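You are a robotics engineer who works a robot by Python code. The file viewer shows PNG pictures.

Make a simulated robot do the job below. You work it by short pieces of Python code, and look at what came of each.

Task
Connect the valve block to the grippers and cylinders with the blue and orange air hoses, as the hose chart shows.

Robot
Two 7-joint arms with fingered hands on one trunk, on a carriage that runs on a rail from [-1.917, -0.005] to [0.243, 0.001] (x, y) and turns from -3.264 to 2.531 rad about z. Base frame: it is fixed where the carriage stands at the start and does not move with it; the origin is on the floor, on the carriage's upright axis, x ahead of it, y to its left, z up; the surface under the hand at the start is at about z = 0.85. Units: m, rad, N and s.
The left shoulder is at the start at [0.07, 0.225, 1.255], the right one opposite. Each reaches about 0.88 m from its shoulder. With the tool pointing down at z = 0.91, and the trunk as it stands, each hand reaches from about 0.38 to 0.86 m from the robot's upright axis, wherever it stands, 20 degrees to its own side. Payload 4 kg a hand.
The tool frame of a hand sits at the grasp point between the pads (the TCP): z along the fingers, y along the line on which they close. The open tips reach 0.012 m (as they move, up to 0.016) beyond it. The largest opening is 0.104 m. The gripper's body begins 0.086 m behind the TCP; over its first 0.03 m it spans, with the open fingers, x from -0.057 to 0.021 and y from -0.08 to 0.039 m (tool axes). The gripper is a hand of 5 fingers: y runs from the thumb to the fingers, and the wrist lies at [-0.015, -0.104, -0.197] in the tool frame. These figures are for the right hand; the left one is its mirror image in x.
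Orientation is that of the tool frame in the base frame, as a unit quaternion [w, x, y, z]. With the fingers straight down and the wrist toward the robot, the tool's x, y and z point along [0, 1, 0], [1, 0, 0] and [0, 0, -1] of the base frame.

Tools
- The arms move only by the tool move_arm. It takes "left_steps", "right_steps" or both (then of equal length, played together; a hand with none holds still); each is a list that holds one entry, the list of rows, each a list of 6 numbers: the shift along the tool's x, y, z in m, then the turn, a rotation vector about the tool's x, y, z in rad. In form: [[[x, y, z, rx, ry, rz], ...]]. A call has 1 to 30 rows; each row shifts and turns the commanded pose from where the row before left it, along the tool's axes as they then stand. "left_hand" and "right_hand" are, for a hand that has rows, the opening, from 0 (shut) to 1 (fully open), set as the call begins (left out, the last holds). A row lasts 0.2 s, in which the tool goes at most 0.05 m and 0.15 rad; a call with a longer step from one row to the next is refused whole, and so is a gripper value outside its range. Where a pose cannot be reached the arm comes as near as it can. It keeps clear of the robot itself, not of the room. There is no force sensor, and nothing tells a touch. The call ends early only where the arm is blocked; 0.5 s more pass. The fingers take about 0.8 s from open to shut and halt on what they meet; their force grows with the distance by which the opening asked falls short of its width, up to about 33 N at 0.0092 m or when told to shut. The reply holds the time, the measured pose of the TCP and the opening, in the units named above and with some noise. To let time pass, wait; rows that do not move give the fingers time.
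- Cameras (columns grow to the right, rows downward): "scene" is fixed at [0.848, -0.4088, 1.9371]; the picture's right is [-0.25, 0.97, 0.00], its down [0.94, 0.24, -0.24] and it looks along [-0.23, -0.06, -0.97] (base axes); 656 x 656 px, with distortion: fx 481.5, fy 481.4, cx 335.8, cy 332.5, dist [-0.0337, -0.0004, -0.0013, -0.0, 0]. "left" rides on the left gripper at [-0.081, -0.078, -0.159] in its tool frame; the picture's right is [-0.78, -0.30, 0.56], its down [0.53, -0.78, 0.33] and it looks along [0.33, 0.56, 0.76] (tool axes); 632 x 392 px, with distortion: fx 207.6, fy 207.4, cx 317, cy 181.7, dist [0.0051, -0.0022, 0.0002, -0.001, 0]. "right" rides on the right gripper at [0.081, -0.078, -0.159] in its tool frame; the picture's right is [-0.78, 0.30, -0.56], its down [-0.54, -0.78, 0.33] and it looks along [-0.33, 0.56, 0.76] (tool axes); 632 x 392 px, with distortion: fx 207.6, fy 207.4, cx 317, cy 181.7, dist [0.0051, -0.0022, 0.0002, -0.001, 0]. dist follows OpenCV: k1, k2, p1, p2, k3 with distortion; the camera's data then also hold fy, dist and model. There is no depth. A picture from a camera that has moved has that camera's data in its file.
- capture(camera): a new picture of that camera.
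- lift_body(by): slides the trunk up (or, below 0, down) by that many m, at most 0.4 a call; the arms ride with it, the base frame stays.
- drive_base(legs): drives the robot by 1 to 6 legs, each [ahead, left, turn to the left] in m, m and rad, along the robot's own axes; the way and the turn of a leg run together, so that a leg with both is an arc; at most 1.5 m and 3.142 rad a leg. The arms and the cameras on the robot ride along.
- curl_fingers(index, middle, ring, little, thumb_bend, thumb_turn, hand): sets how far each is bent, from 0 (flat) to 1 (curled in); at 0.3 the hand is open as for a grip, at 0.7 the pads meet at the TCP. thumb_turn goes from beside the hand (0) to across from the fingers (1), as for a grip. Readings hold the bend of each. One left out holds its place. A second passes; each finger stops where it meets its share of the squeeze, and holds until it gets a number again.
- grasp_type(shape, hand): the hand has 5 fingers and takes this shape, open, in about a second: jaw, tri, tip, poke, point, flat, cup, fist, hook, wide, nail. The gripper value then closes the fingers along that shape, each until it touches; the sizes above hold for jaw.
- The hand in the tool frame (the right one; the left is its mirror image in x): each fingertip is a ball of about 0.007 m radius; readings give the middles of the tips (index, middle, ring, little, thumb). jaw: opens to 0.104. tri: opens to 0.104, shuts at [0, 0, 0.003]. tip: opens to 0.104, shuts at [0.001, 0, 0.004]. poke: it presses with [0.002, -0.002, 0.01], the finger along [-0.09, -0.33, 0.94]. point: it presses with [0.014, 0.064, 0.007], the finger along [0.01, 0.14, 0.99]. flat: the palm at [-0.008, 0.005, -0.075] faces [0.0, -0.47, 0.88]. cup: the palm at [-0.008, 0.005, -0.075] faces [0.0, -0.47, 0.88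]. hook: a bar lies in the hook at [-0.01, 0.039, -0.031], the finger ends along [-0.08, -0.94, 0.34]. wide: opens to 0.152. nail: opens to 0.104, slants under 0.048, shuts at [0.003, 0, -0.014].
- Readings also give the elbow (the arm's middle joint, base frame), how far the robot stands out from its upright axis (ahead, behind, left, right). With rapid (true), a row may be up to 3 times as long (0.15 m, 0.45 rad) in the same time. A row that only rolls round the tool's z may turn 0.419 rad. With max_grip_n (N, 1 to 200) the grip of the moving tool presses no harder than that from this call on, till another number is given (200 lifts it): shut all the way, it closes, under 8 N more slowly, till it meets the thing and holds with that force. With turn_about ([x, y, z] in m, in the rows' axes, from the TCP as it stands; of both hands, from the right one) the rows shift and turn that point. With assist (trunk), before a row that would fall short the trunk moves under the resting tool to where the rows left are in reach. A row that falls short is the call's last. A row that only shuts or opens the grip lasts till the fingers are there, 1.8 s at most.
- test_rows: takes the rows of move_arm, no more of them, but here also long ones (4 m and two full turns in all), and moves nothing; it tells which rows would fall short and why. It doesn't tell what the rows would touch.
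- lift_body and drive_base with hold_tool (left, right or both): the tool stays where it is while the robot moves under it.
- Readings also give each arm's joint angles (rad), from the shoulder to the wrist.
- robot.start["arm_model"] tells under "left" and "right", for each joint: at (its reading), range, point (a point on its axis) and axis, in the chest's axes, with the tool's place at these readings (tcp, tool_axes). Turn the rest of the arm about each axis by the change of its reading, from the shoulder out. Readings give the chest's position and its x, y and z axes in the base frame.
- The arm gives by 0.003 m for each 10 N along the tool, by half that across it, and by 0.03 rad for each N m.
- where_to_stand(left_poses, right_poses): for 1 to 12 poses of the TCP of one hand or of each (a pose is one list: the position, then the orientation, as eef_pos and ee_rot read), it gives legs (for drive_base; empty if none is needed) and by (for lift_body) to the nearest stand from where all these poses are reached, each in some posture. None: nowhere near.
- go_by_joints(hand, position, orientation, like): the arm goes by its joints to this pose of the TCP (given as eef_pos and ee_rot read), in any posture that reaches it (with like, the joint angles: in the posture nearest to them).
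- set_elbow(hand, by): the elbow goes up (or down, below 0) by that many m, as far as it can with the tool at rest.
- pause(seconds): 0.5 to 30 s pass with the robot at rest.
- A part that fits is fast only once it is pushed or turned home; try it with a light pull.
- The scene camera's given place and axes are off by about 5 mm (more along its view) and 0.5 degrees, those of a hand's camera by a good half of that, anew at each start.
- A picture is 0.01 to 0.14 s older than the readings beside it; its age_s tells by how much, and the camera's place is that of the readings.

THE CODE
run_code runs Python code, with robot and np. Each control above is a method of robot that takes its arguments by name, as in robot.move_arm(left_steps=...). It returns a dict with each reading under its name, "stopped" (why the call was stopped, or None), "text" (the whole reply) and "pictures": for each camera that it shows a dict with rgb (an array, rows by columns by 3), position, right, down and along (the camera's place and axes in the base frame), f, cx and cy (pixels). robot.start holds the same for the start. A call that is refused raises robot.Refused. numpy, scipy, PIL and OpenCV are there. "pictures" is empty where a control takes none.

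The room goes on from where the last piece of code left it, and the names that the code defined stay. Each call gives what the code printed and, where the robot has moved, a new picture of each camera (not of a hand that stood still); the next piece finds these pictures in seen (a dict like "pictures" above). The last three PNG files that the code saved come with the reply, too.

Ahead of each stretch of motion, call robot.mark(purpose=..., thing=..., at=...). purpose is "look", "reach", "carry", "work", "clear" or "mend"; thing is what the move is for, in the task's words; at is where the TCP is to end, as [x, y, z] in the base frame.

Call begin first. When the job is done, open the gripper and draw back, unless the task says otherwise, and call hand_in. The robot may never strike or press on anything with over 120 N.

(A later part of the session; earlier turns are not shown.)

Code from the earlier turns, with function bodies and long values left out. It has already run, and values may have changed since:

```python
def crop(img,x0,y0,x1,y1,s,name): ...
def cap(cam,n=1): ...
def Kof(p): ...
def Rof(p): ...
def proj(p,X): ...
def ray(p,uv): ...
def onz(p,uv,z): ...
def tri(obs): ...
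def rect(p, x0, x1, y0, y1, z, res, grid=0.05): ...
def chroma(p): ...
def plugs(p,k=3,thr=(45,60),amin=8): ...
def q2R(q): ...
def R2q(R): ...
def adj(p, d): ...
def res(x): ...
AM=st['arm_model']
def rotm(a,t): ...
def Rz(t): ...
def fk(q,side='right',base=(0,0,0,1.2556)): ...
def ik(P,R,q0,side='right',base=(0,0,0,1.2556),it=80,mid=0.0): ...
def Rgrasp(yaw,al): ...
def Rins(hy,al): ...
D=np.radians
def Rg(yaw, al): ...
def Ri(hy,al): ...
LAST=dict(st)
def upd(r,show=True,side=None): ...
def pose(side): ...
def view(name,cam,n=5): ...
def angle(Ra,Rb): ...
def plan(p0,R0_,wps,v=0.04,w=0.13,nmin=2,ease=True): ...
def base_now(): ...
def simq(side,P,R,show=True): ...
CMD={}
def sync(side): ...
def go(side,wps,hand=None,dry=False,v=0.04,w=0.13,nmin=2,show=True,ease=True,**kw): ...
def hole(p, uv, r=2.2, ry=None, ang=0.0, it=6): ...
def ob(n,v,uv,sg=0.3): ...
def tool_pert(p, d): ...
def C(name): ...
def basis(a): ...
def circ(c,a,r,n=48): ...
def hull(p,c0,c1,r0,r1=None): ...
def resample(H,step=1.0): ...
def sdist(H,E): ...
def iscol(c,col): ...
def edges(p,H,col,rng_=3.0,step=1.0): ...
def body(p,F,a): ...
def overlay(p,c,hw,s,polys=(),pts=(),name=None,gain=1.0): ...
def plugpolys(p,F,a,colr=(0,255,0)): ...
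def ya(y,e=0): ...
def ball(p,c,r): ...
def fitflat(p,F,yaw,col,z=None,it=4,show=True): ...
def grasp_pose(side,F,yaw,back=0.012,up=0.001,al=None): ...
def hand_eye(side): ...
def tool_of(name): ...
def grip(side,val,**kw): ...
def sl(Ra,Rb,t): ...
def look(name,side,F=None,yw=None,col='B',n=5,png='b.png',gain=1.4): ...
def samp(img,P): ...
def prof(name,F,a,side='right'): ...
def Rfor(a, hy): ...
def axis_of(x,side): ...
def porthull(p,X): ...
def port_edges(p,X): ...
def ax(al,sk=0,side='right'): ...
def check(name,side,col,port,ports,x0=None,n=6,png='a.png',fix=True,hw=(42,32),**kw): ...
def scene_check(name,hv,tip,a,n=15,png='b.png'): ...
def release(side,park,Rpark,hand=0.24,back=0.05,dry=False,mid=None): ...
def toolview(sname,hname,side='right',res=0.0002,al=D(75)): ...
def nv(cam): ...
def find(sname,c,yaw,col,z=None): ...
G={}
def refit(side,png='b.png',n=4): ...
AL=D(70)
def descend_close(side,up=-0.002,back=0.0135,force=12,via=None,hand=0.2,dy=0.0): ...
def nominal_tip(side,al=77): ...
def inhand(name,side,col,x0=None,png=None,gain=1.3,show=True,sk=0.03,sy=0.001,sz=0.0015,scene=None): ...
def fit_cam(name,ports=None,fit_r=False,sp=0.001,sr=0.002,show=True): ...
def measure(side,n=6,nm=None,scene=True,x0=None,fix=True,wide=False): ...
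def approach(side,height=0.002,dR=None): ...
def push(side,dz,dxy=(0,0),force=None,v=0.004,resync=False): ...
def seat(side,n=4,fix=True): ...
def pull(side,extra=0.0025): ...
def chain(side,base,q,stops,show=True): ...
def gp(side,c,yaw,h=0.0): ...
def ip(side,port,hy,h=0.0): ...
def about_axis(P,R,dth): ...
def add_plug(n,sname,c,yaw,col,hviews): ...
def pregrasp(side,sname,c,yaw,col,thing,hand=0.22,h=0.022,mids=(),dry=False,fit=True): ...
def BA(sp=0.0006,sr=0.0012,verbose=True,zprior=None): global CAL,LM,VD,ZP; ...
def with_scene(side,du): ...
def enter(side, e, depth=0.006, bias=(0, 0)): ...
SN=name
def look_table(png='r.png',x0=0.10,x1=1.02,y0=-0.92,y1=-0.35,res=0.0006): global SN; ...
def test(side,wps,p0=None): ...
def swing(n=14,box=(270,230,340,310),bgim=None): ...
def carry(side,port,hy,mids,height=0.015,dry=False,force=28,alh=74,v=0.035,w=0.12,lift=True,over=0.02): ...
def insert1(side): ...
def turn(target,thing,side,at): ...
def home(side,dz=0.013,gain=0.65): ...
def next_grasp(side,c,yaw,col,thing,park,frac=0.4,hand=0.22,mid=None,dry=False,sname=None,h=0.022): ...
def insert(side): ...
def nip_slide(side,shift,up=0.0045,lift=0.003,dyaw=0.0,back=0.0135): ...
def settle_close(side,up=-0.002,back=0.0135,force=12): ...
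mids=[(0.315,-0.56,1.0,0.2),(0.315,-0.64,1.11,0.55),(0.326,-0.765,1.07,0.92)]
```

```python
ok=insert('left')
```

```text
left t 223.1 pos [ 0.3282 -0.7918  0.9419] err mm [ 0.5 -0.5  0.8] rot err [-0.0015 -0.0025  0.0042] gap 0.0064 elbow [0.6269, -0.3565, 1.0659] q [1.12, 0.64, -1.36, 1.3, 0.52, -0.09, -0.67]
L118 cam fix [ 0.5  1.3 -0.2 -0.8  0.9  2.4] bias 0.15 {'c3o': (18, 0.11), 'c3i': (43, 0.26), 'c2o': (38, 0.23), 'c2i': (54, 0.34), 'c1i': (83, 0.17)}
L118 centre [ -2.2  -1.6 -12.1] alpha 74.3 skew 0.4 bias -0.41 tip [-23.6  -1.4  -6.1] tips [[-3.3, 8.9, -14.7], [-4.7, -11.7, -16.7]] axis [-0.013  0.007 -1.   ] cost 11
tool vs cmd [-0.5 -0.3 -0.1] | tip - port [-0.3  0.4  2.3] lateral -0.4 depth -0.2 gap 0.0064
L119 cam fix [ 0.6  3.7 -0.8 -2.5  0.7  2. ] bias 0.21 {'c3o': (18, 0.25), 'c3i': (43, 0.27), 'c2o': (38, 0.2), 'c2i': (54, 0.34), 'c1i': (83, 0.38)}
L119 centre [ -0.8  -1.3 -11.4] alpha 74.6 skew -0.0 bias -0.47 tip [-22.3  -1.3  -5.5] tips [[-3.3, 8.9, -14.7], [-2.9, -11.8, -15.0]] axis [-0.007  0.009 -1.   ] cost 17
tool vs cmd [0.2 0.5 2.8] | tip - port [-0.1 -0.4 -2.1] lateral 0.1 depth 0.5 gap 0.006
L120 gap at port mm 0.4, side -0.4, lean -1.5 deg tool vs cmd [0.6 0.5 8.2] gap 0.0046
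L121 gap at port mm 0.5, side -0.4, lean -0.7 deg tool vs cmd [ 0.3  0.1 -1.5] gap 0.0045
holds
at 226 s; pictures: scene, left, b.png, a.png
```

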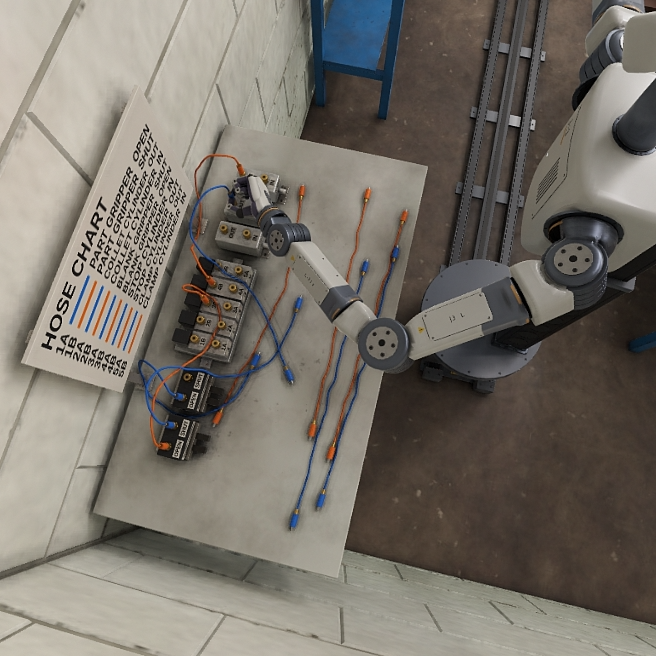

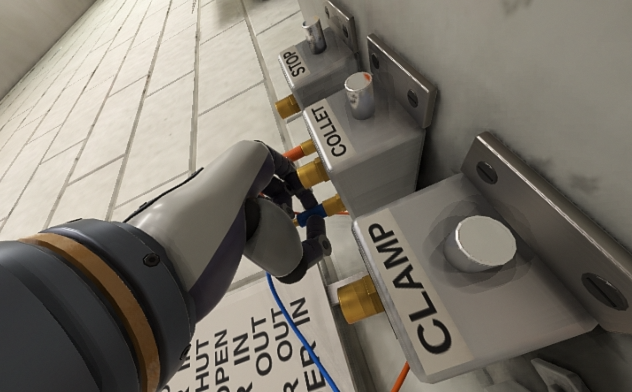

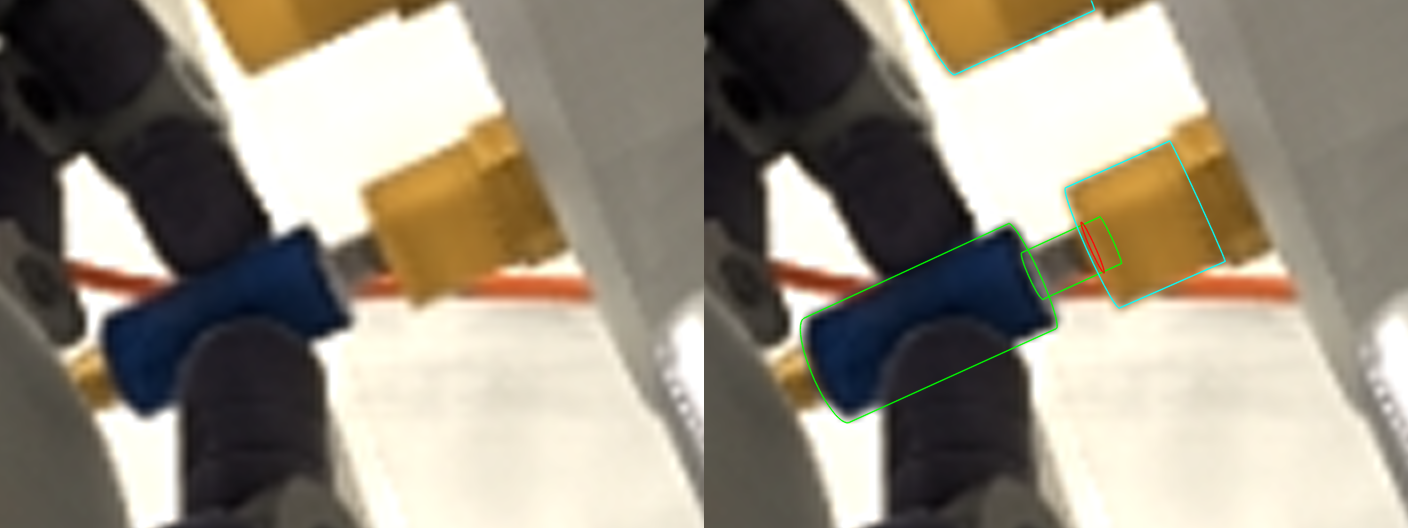

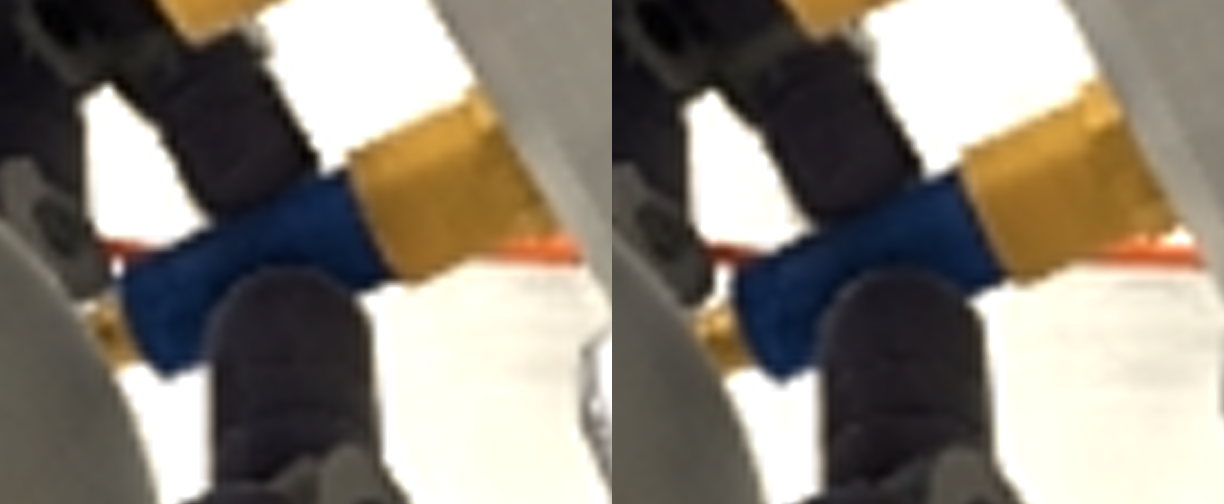

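```python
next_grasp('left',(0.205,-0.477),180,'O','orange hose for COLLET IN',(0.285,-0.64,1.0),frac=0.35,dry=True)
next_grasp('left',(0.205,-0.477),180,'O','orange hose for COLLET IN',(0.285,-0.64,1.0),frac=0.35)
```

```text
scene: centre [ 0.2024 -0.4771  0.8582] yaw 180.0 29
sim q [ 0.42  0.32 -0.84  2.06  0.15 -1.47  1.16] margin 0.31 err 0.0000 min elbow z 0.892
19 rows: every row is in reach
scene: centre [ 0.2024 -0.4771  0.8582] yaw 180.0 29
left t 229.6 [0.2859, -0.6407, 0.9992] elbow [0.6084, -0.3172, 0.9833] q [ 0.78  0.55 -0.81  1.98  0.28 -1.07 -0.06]
left t 232.6 pos [ 0.2015 -0.48    0.8661] err mm [ 0.8 -1.9 -1. ] rot err [-0.0039 -0.0053 -0.0001] gap 0.0232 elbow [0.5121, -0.2284, 0.8805] q [0.38, 0.23, -0.74, 2.09, 0.12, -1.55, 1.04]
tool [ 0.2005 -0.48    0.8638] vs cmd mm [-0.2 -1.9 -3.4] rot [-0.006  -0.0058 -0.0003] tips [[0.2026, -0.4983, 0.8767], [0.2027, -0.4602, 0.8784]]
F [ 0.1916 -0.4764  0.8582] yaw 181.2 centre in tool [ 5.5 -3.9  4. ]
at 233 s; pictures: scene, left, b.png
```

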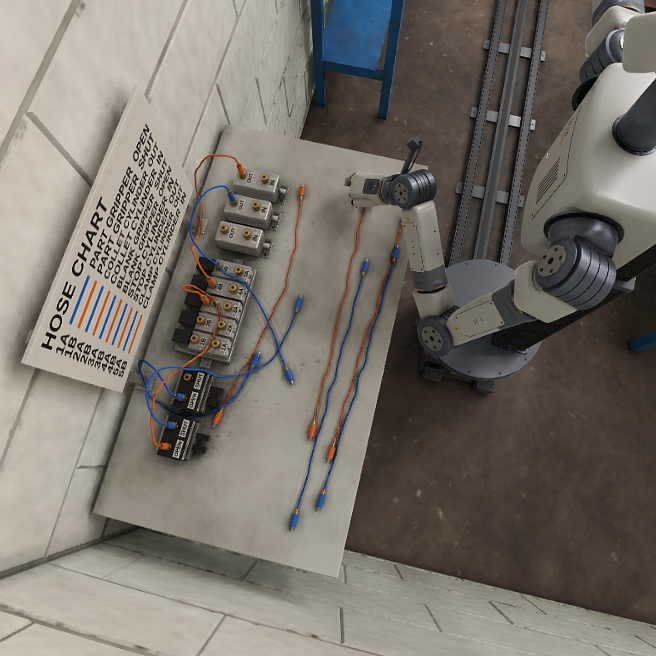

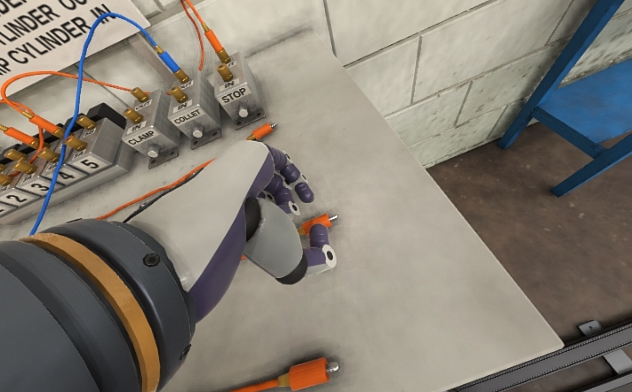

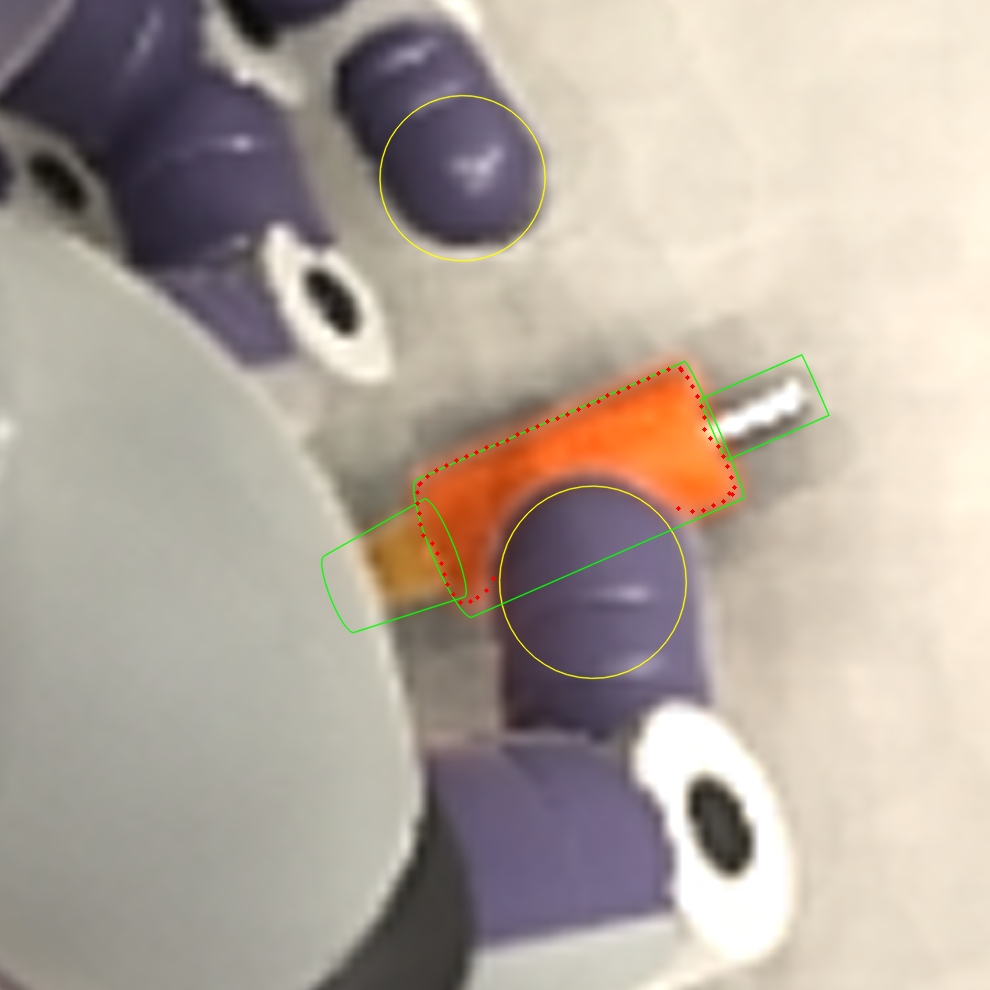

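```python
descend_close('left')
qr=np.array(LAST['right_joint angles']); print(AM['right']['range'])
for hd in (-0.25,0.0,0.25):
    print(hd); b=(0.2413,0,hd,1.185)
    q=chain('right',b,qr,[('o4p',[gp('right',(0.62,-0.50),15,0.06),gp('right',(0.62,-0.50),15,0.0)]),('2B',[gp('right',(0.62,-0.52),15,0.15),ip('right','2B',-108,0.08),ip('right','2B',-108,-0.015)]),
      ('b3p',[ip('right','2B',-108,0.1),gp('right',(0.692,-0.551),40,0.06),gp('right',(0.692,-0.551),40,0.0)]),('2A',[gp('right',(0.69,-0.56),40,0.15),ip('right','2A',-100,0.08),ip('right','2A',-100,-0.015)]),
      ('o5p',[ip('right','2A',-100,0.1),gp('right',(0.837,-0.416),0,0.06),gp('right',(0.837,-0.416),0,0.0)]),('1B',[gp('right',(0.8,-0.5),0,0.15),ip('right','1B',-108,0.08),ip('right','1B',-108,-0.015)])])
```

```text
left t 233.7 pos [ 0.2037 -0.4767  0.8435] err mm [1.  0.4 1.4] rot err [0.0002 0.0006 0.0034] gap 0.0206 elbow [0.5203, -0.2171, 0.8756] q [0.35, 0.25, -0.75, 2.07, 0.09, -1.5, 1.07]
t 235.1 gap 0.0072 tips [[-0.0034, 0.0088, -0.0137], [-0.0029, -0.0126, -0.0161]] pos [0.2036, -0.4766, 0.8437]
tool [ 0.2031 -0.4761  0.8438] vs cmd mm [0.4 1.1 1.7] rot [ 0.0013 -0.0022  0.0022] tips [[0.2048, -0.4849, 0.8578], [0.2056, -0.4634, 0.8599]]
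F [ 0.1934 -0.4732  0.8582] yaw 178.2 centre in tool [ -2.   -2.4 -14.5]
[[-1.15192, 2.96706], [-0.40143, 2.56563], [-2.56563, 2.56563], [0.03491, 2.51327], [-2.86234, 2.86234], [-2.00713, 2.00713], [-3.00197, 3.00197]]
-0.25
  o4p    [ 1.2  1.3 -1.7  2.1  0.5 -1.2  2.3] margin 0.02 err 0.000 elbow [ 0.26 -0.57  1.14] min z 1.14 9
  2B     [ 1.1  1.2 -1.6  1.5 -0.  -1.2  0.5] margin 0.30 err 0.000 elbow [ 0.29 -0.57  1.13] min z 1.13 26
  b3p    [ 0.9  1.3 -1.2  1.8  0.7 -0.8  1.5] margin 0.61 err 0.000 elbow [ 0.26 -0.57  1.12] min z 1.12 23
  2A     [ 0.9  1.3 -1.4  1.7 -0.1 -1.2  0.5] margin 0.65 err 0.000 elbow [ 0.27 -0.57  1.12] min z 1.12 25
  o5p    [ 0.9  0.5 -1.   1.4  0.3 -1.6  2.1] margin 0.10 err 0.000 elbow [ 0.46 -0.44  1.01] min z 1.01 26
  1B     [ 1.2  1.1 -1.6  1.4 -0.  -1.2  0.5] margin 0.21 err 0.000 elbow [ 0.33 -0.56  1.12] min z 1.02 27
0.0
  o4p    [ 1.2  1.7 -1.9  2.2  0.4 -1.1  2.4] margin 0.06 err 0.000 elbow [ 0.28 -0.56  1.19] min z 1.18 7
  2B     [ 0.7  1.6 -1.3  1.7 -0.  -1.2  0.7] margin 0.17 err 0.000 elbow [ 0.32 -0.57  1.18] min z 1.18 26
  b3p    [ 0.8  1.7 -1.4  1.9  0.6 -0.6  1.9] margin 0.53 err 0.000 elbow [ 0.3  -0.57  1.2 ] min z 1.19 23
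  2A     [ 0.5  1.7 -1.2  1.8 -0.1 -1.2  0.8] margin 0.53 err 0.000 elbow [ 0.31 -0.57  1.2 ] min z 1.20 25
  o5p    [ 0.8  0.9 -0.9  1.6  0.4 -1.7  2.2] margin 0.04 err 0.000 elbow [ 0.48 -0.47  1.03] min z 1.03 26
  1B     [ 0.8  1.5 -1.4  1.5  0.  -1.2  0.6] margin 0.21 err 0.000 elbow [ 0.35 -0.56  1.16] min z 1.04 27
0.25
  o4p    [ 1.4  2.2 -2.1  2.3  0.3 -1.   2.4] margin 0.03 err 0.000 elbow [ 0.27 -0.53  1.2 ] min z 1.18 10
  2B     [ 0.6  1.9 -1.6  1.7  0.  -1.1  1.1] margin 0.12 err 0.000 elbow [ 0.4  -0.53  1.25] min z 1.21 26
  b3p    [ 1.3  2.1 -2.   1.9  0.6 -0.5  1.8] margin 0.37 err 0.000 elbow [ 0.31 -0.53  1.21] min z 1.21 23
  2A     [ 0.7  1.9 -1.7  1.9 -0.1 -1.2  1.2] margin 0.29 err 0.000 elbow [ 0.38 -0.53  1.26] min z 1.23 25
  o5p    [ 0.7  1.3 -1.1  1.8  0.6 -1.5  2.5] margin 0.19 err 0.000 elbow [ 0.52 -0.5   1.12] min z 1.12 26
  1B     [ 0.3  1.8 -1.3  1.6  0.1 -1.1  1.1] margin 0.44 err 0.000 elbow [ 0.43 -0.53  1.25] min z 1.13 27
at 235 s; pictures: scene, left, b.png
```

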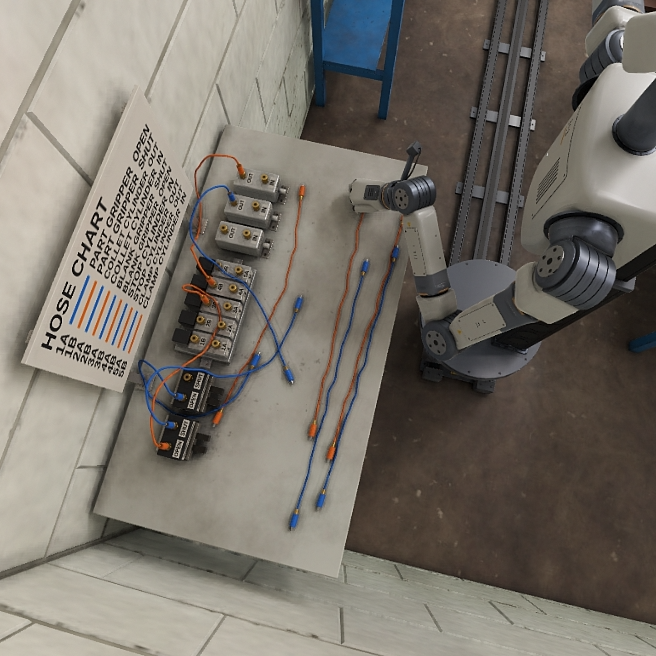

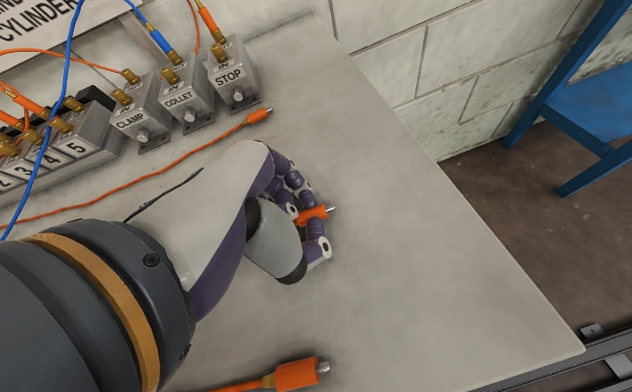

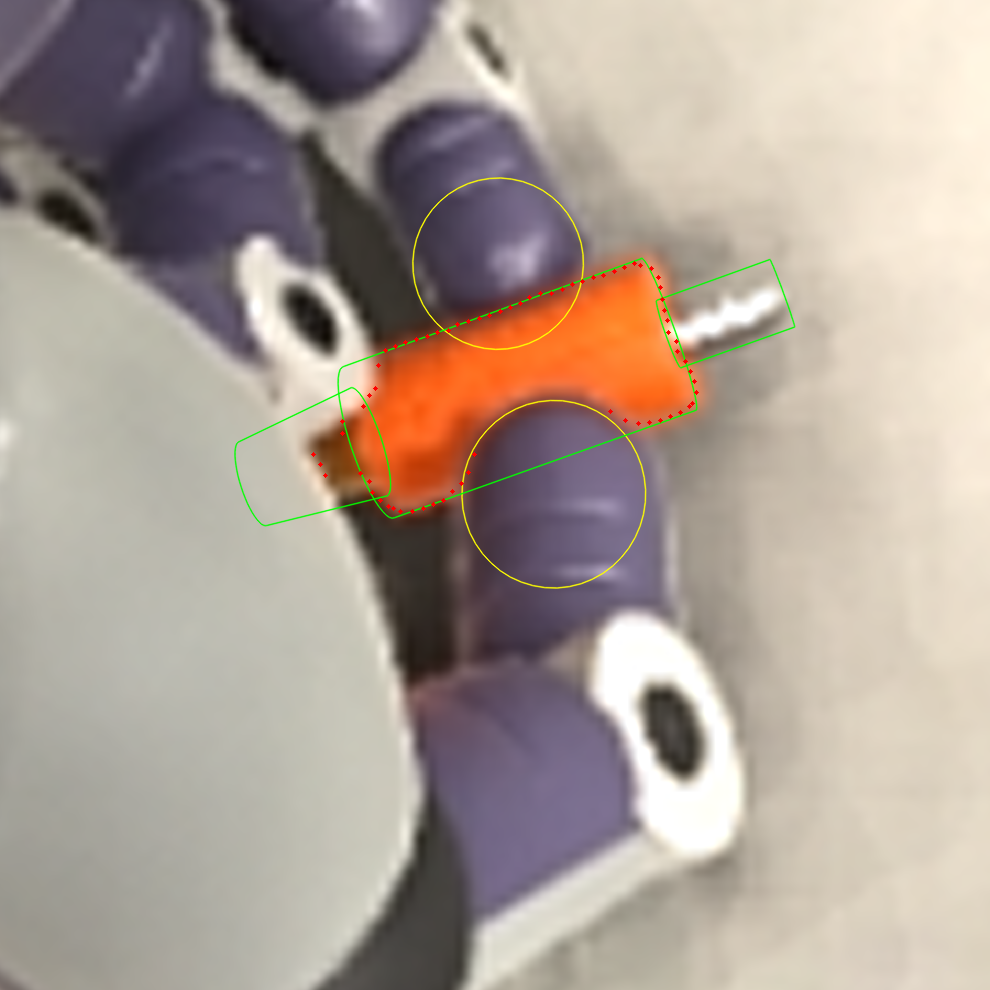

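```python
mids=[(0.195,-0.54,1.0,0.2),(0.21,-0.63,1.125,0.55),(0.315,-0.715,1.05,0.92)]
carry('left','c2i',-88,mids,dry=True)
robot.mark(purpose='carry',thing='orange hose for COLLET IN',at=ip('left','c2i',-88,0.015)[0].round(3).tolist())
carry('left','c2i',-88,mids)
e=measure('left',wide=True); look_table()
```

```text
sim q [ 1.06  0.75 -1.31  1.59  0.13 -0.28 -0.29] margin 0.30 err 0.0000 min elbow z 0.880
20 rows: every row is in reach
left t 240.0 pos [ 0.328  -0.738   0.9531] err mm [ 0.8  0.1 -1.3] rot err [0.0047 0.0061 0.0013] gap 0.005 elbow [0.6551, -0.3209, 1.0286] q [0.92, 0.71, -1.11, 1.59, 0.39, -0.3, -0.67]
L124 cam fix [ 0.1  1.3  0.5 -1.6 -0.1  1. ] bias 0.12 {'c3o': (14, 0.16), 'c3i': (34, 0.13), 'c2o': (16, 0.11), 'c2i': (40, 0.25), 'c1i': (34, 0.14)}
L124 centre [ -2.3  -1.5 -12.9] alpha 77.0 skew -0.7 bias -0.29 tip [-24.   -1.8  -7.9] tips [[-3.4, 8.8, -13.7], [-3.3, -12.2, -15.9]] axis [ 0.005  0.055 -0.998] cost 21
tool vs cmd [-0.4  1.6 -0.2] | tip - port [-0.6  1.4 15.6] lateral -1.1 depth -1.1 gap 0.005
at 240 s; pictures: scene, left, a.png, r.png
```

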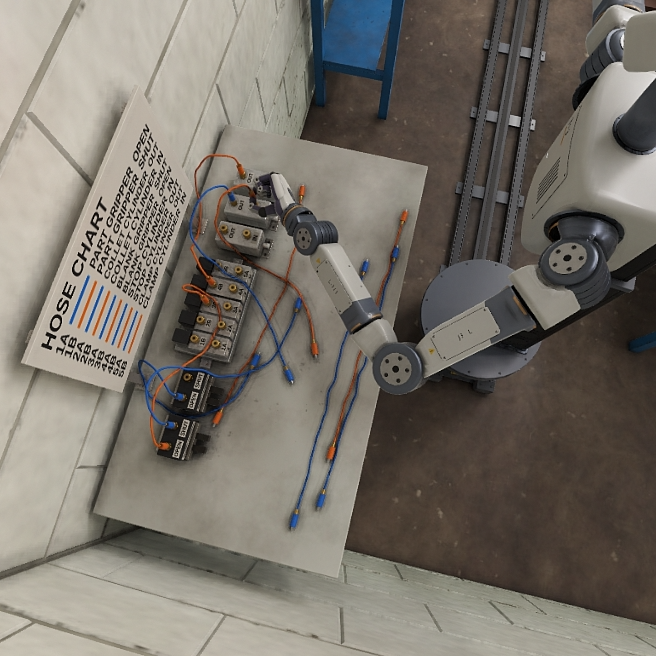

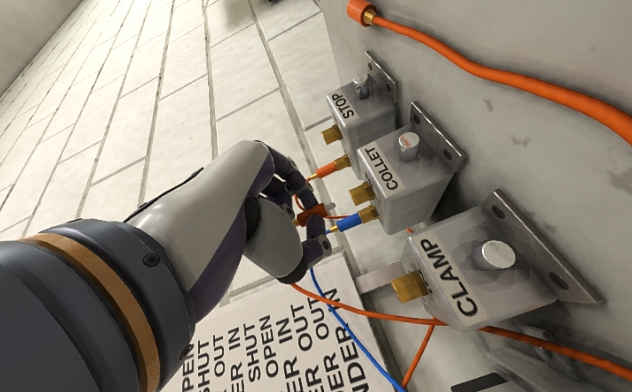

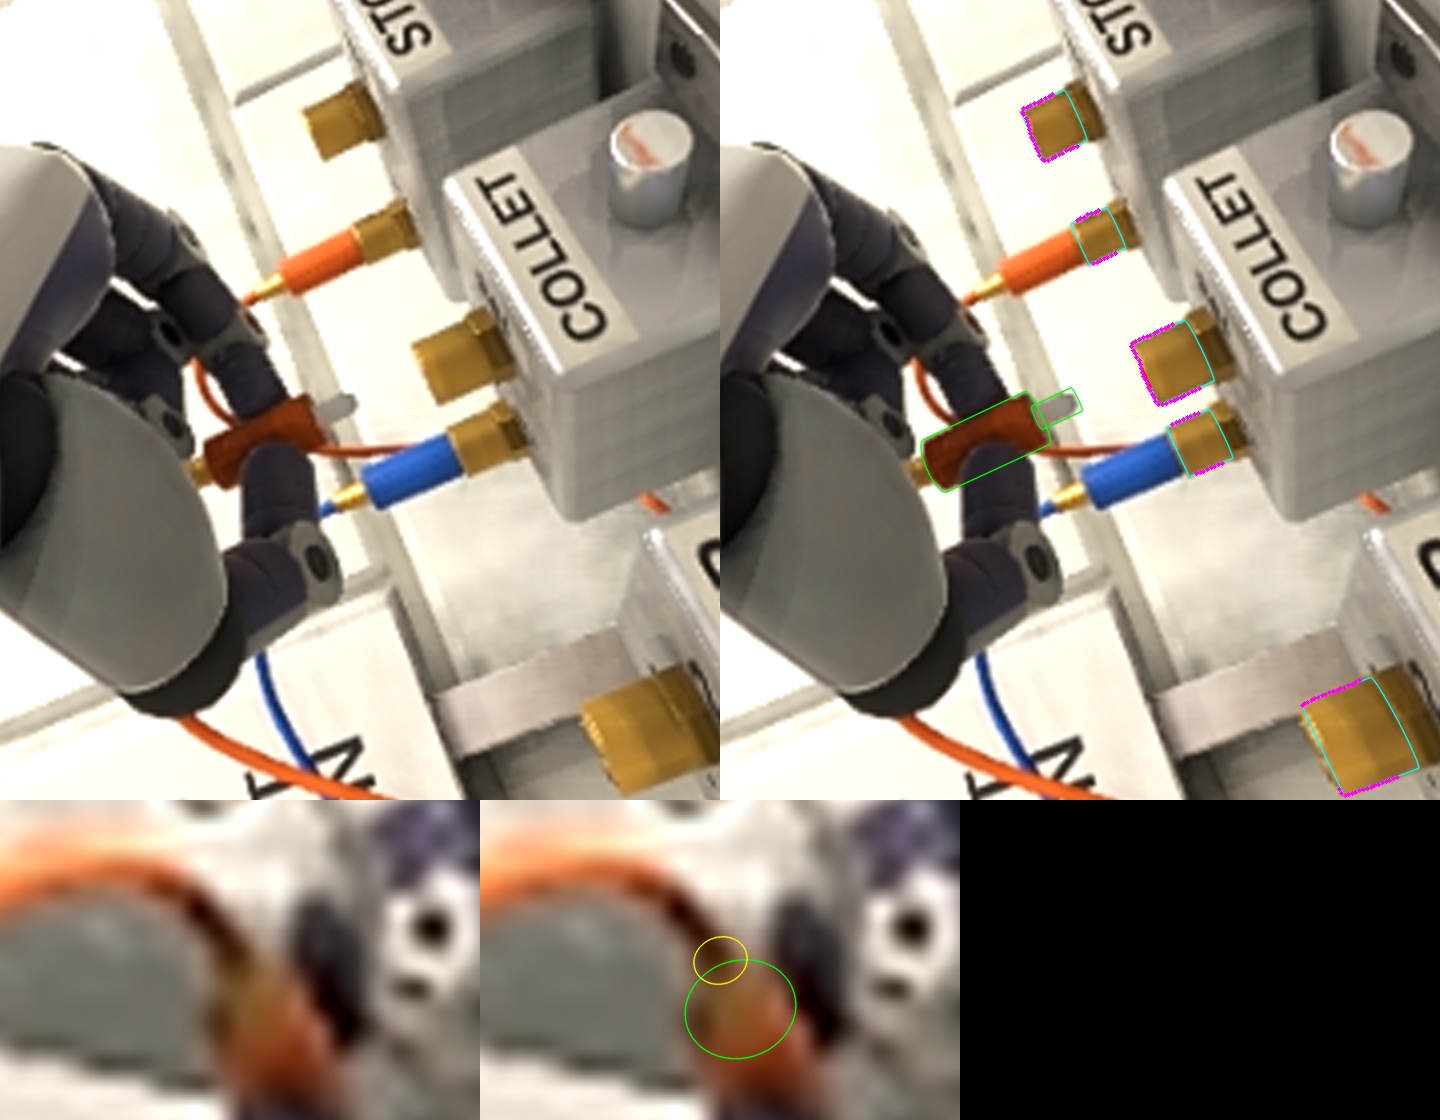

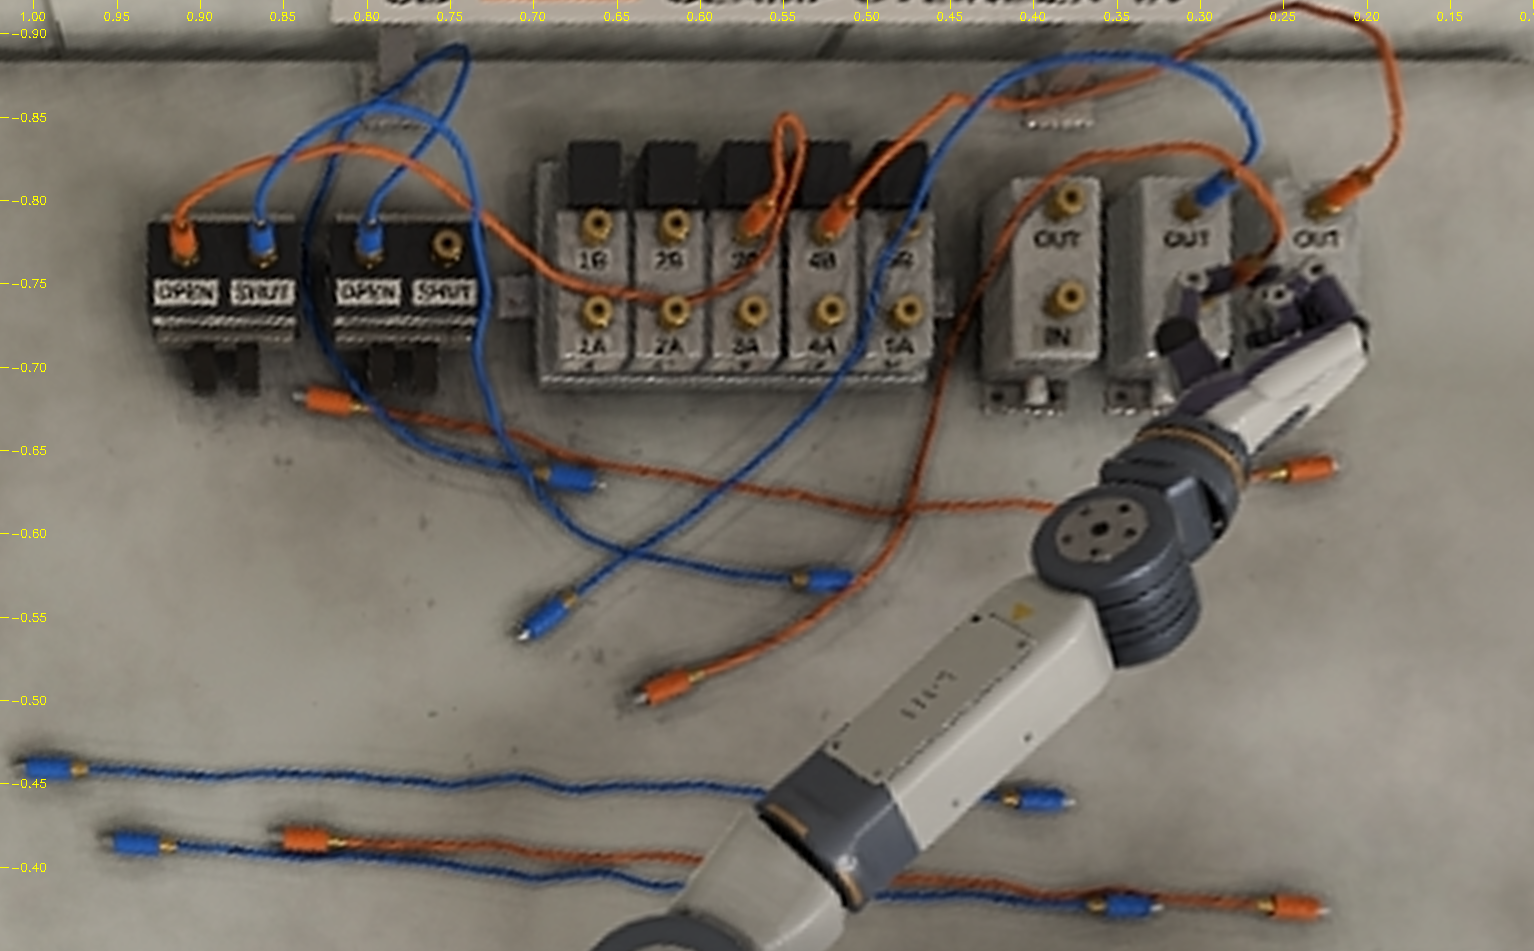

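```python
ok=insert('left')
```

```text
left t 241.1 pos [ 0.3281 -0.7383  0.9412] err mm [ 0.7 -0.4  0.2] rot err [ 0.0024 -0.0011  0.0027] gap 0.005 elbow [0.6489, -0.3184, 1.022] q [0.9, 0.7, -1.1, 1.56, 0.38, -0.28, -0.67]
L125 cam fix [ 0.2  1.1 -0.8 -2.3 -0.2  2.5] bias 0.13 {'c3o': (14, 0.1), 'c3i': (33, 0.17), 'c2o': (18, 0.15), 'c2i': (40, 0.21), 'c1i': (56, 0.23)}
L125 centre [ -2.4  -1.5 -13. ] alpha 77.6 skew -0.9 bias -0.29 tip [-24.1  -1.9  -8.2] tips [[-3.4, 8.8, -13.7], [-3.3, -12.2, -15.9]] axis [ 0.007  0.069 -0.998] cost 11
tool vs cmd [ 0.4 -0.6  0.3] | tip - port [ 0.5 -0.2  2.8] lateral 0.5 depth -0.0 gap 0.005
L126 cam fix [ 0.2  1.6 -0.5 -1.8  1.   1.8] bias 0.17 {'c3o': (15, 0.23), 'c3i': (33, 0.21), 'c2o': (18, 0.21), 'c2i': (40, 0.22), 'c1i': (55, 0.23)}
L126 centre [ -2.3  -1.7 -12.9] alpha 79.4 skew -0.2 bias -0.27 tip [-24.2  -1.8  -8.8] tips [[-3.5, 8.8, -13.9], [-4.6, -11.9, -15.2]] axis [-0.007  0.098 -0.995] cost 6
tool vs cmd [ 0.5 -0.6  3.6] | tip - port [ 0.5  1.2 -2.3] lateral -0.0 depth -1.3 gap 0.0048
L127 gap at port mm 0.6, side -0.1, lean -2.1 deg tool vs cmd [-0.1 -0.3  8.6] gap 0.0045
L128 gap at port mm 0.6, side -0.2, lean 0.0 deg tool vs cmd [ 0.4 -0.5 -1.6] gap 0.0045
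holds
at 244 s; pictures: scene, left, b.png, a.png
```

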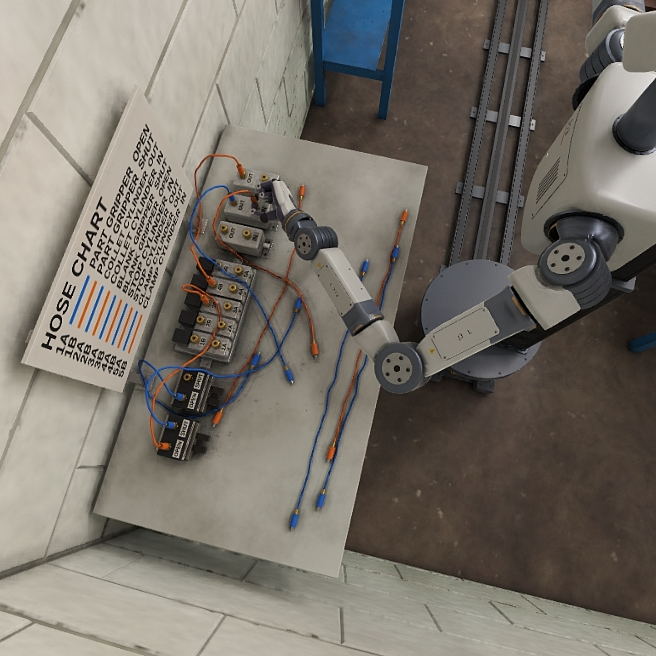

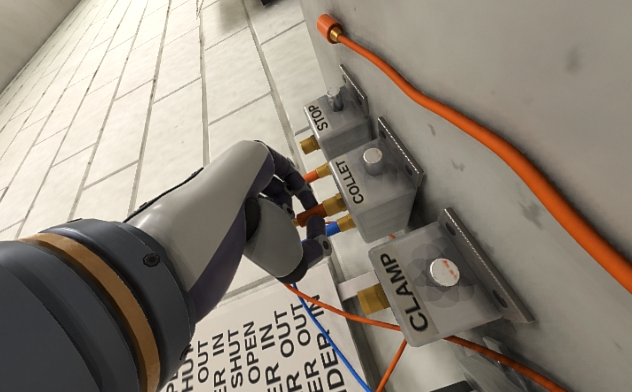

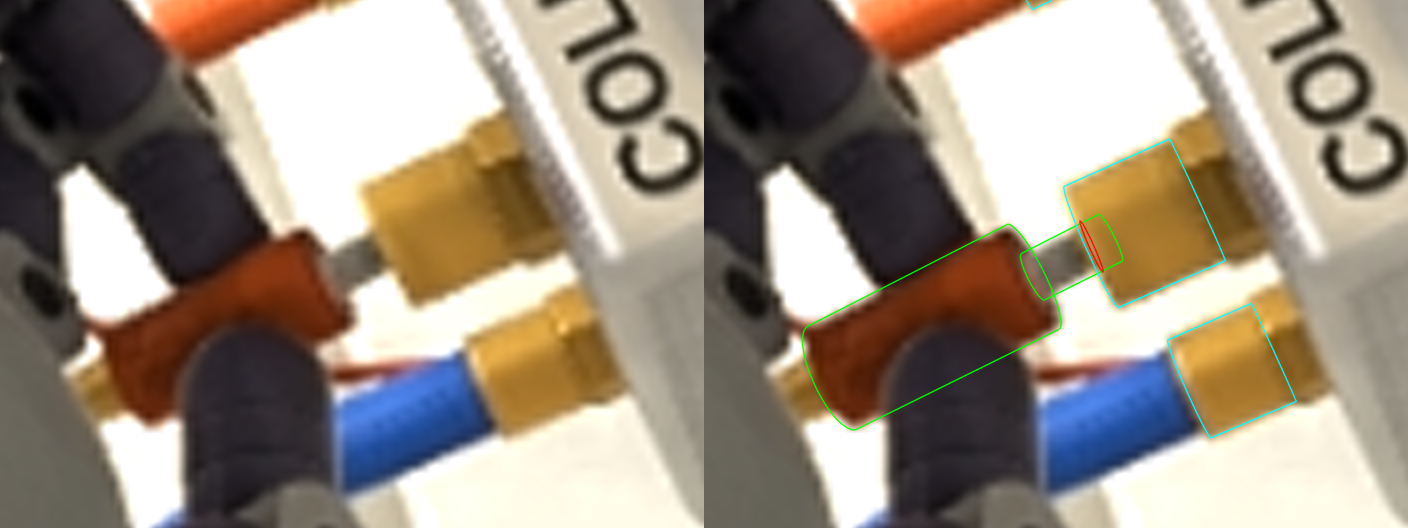

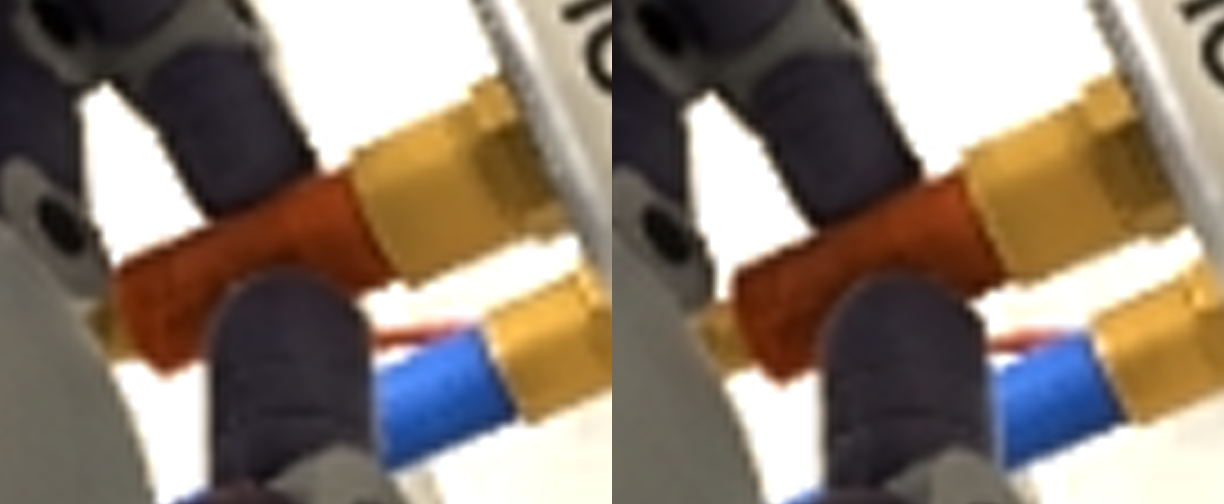

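```python
P_,R_=CMD['left']; Rgl=Rg(D(180),-AL)
parkL=np.array([0.33,-0.57,1.07]); RpL=sl(R_,Rgl,0.6)
release('left',parkL,RpL,hand=0.2,dry=True)
robot.mark(purpose='clear',thing='plug in COLLET IN',at=parkL.round(3).tolist())
release('left',parkL,RpL,hand=0.2)
look_table()
```

```text
13 rows
sim q [ 0.91  0.61 -0.66  2.2   0.55 -1.55  0.41] margin 0.29 err 0.0000 min elbow z 0.992
every row is in reach
left fingertips at the last pose, as now bent (base frame): [[0.323, -0.569, 1.084], [0.337, -0.548, 1.124], [0.351, -0.552, 1.134], [0.362, -0.553, 1.141], [0.334, -0.553, 1.079]]
left t 247.9 [0.3312, -0.5694, 1.0704] elbow [0.5978, -0.3328, 0.9911] q [ 0.82  0.5  -0.53  2.2   0.49 -1.62  0.28]
at 248 s; pictures: scene, left, r.png
```

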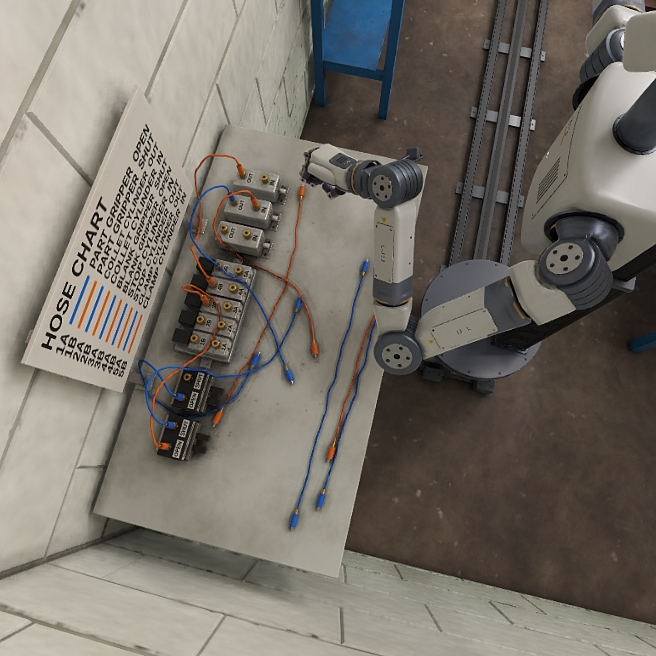

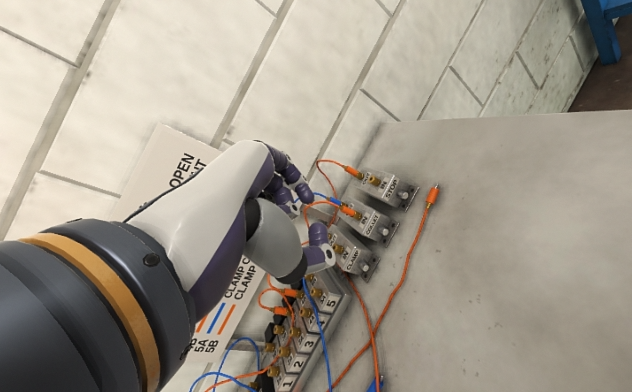

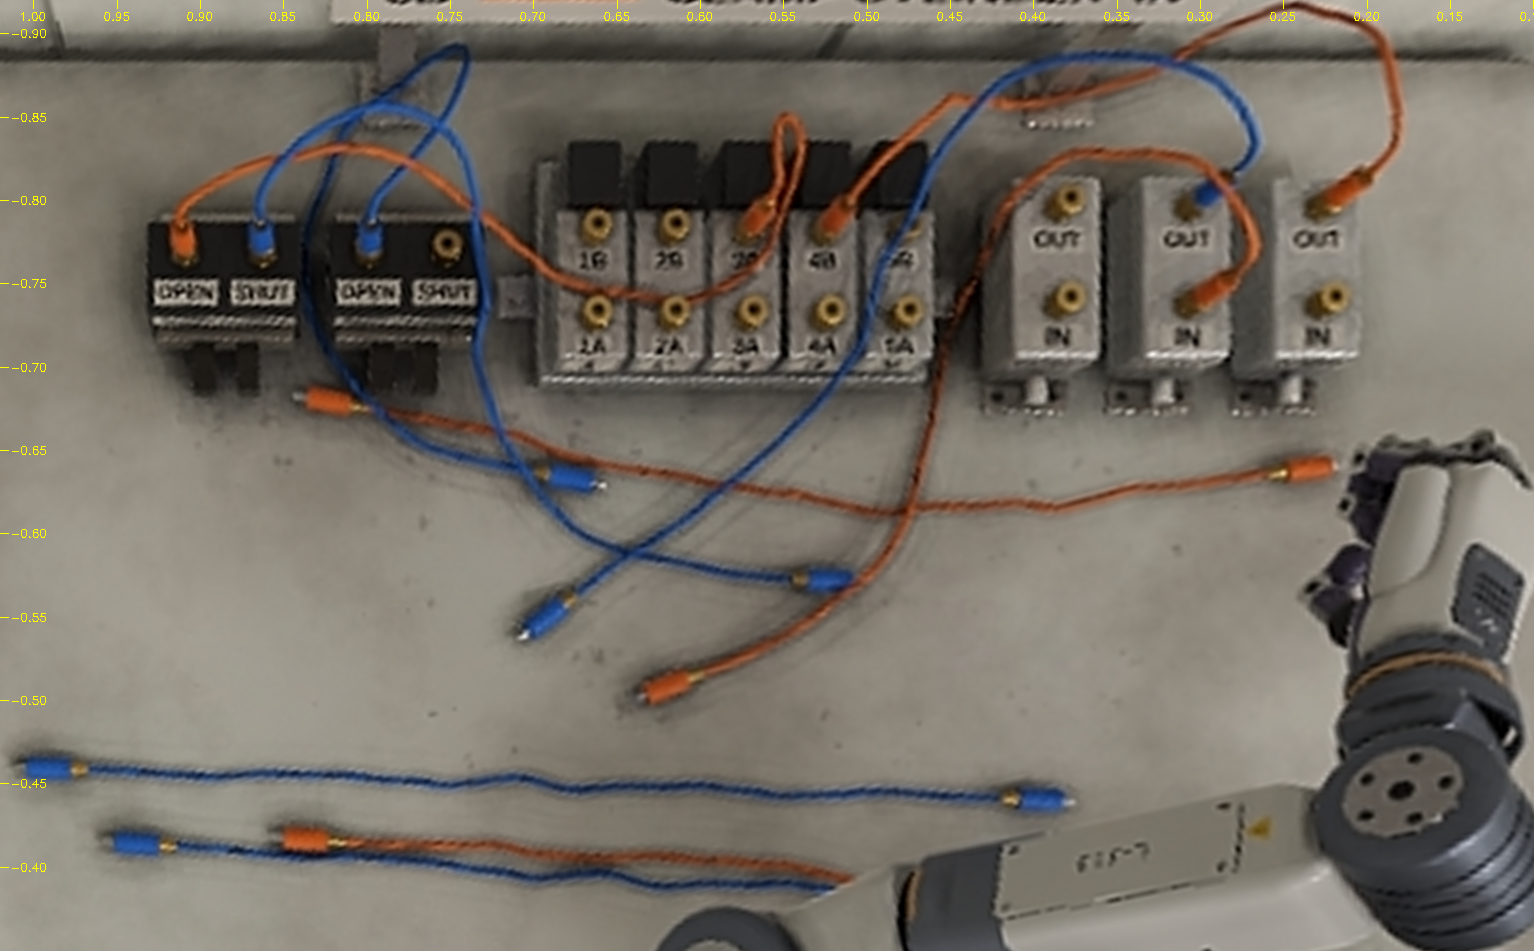

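```python
F,yw=find(SN,(0.62,-0.508),D(20),'O'); Pg,Rgp=grasp_pose('right',F,yw,back=0.0135)
turn(0.03,'other end of the orange hose in COLLET IN','right',Pg)
pregrasp('right',SN,(0.62,-0.508),20,'O','other end of the orange hose in COLLET IN',hand=0.22,dry=True)
```

```text
scene: centre [ 0.6194 -0.5085  0.8582] yaw 20.7 34
base [0.24  0.    0.028 1.185] t 252.6 right [0.6798, -0.4985, 1.0617]
scene: centre [ 0.6194 -0.5085  0.8582] yaw 20.7 34
7 rows
sim q [ 1.26  1.85 -1.84  2.25  0.42 -1.03  2.26] margin 0.07 err 0.0000 min elbow z 1.185
every row is in reach
right fingertips at the last pose, as now bent (base frame): [[0.624, -0.527, 0.881], [0.597, -0.514, 0.908], [0.579, -0.518, 0.91], [0.565, -0.521, 0.913], [0.612, -0.493, 0.882]]
at 253 s; pictures: scene, right, left
```

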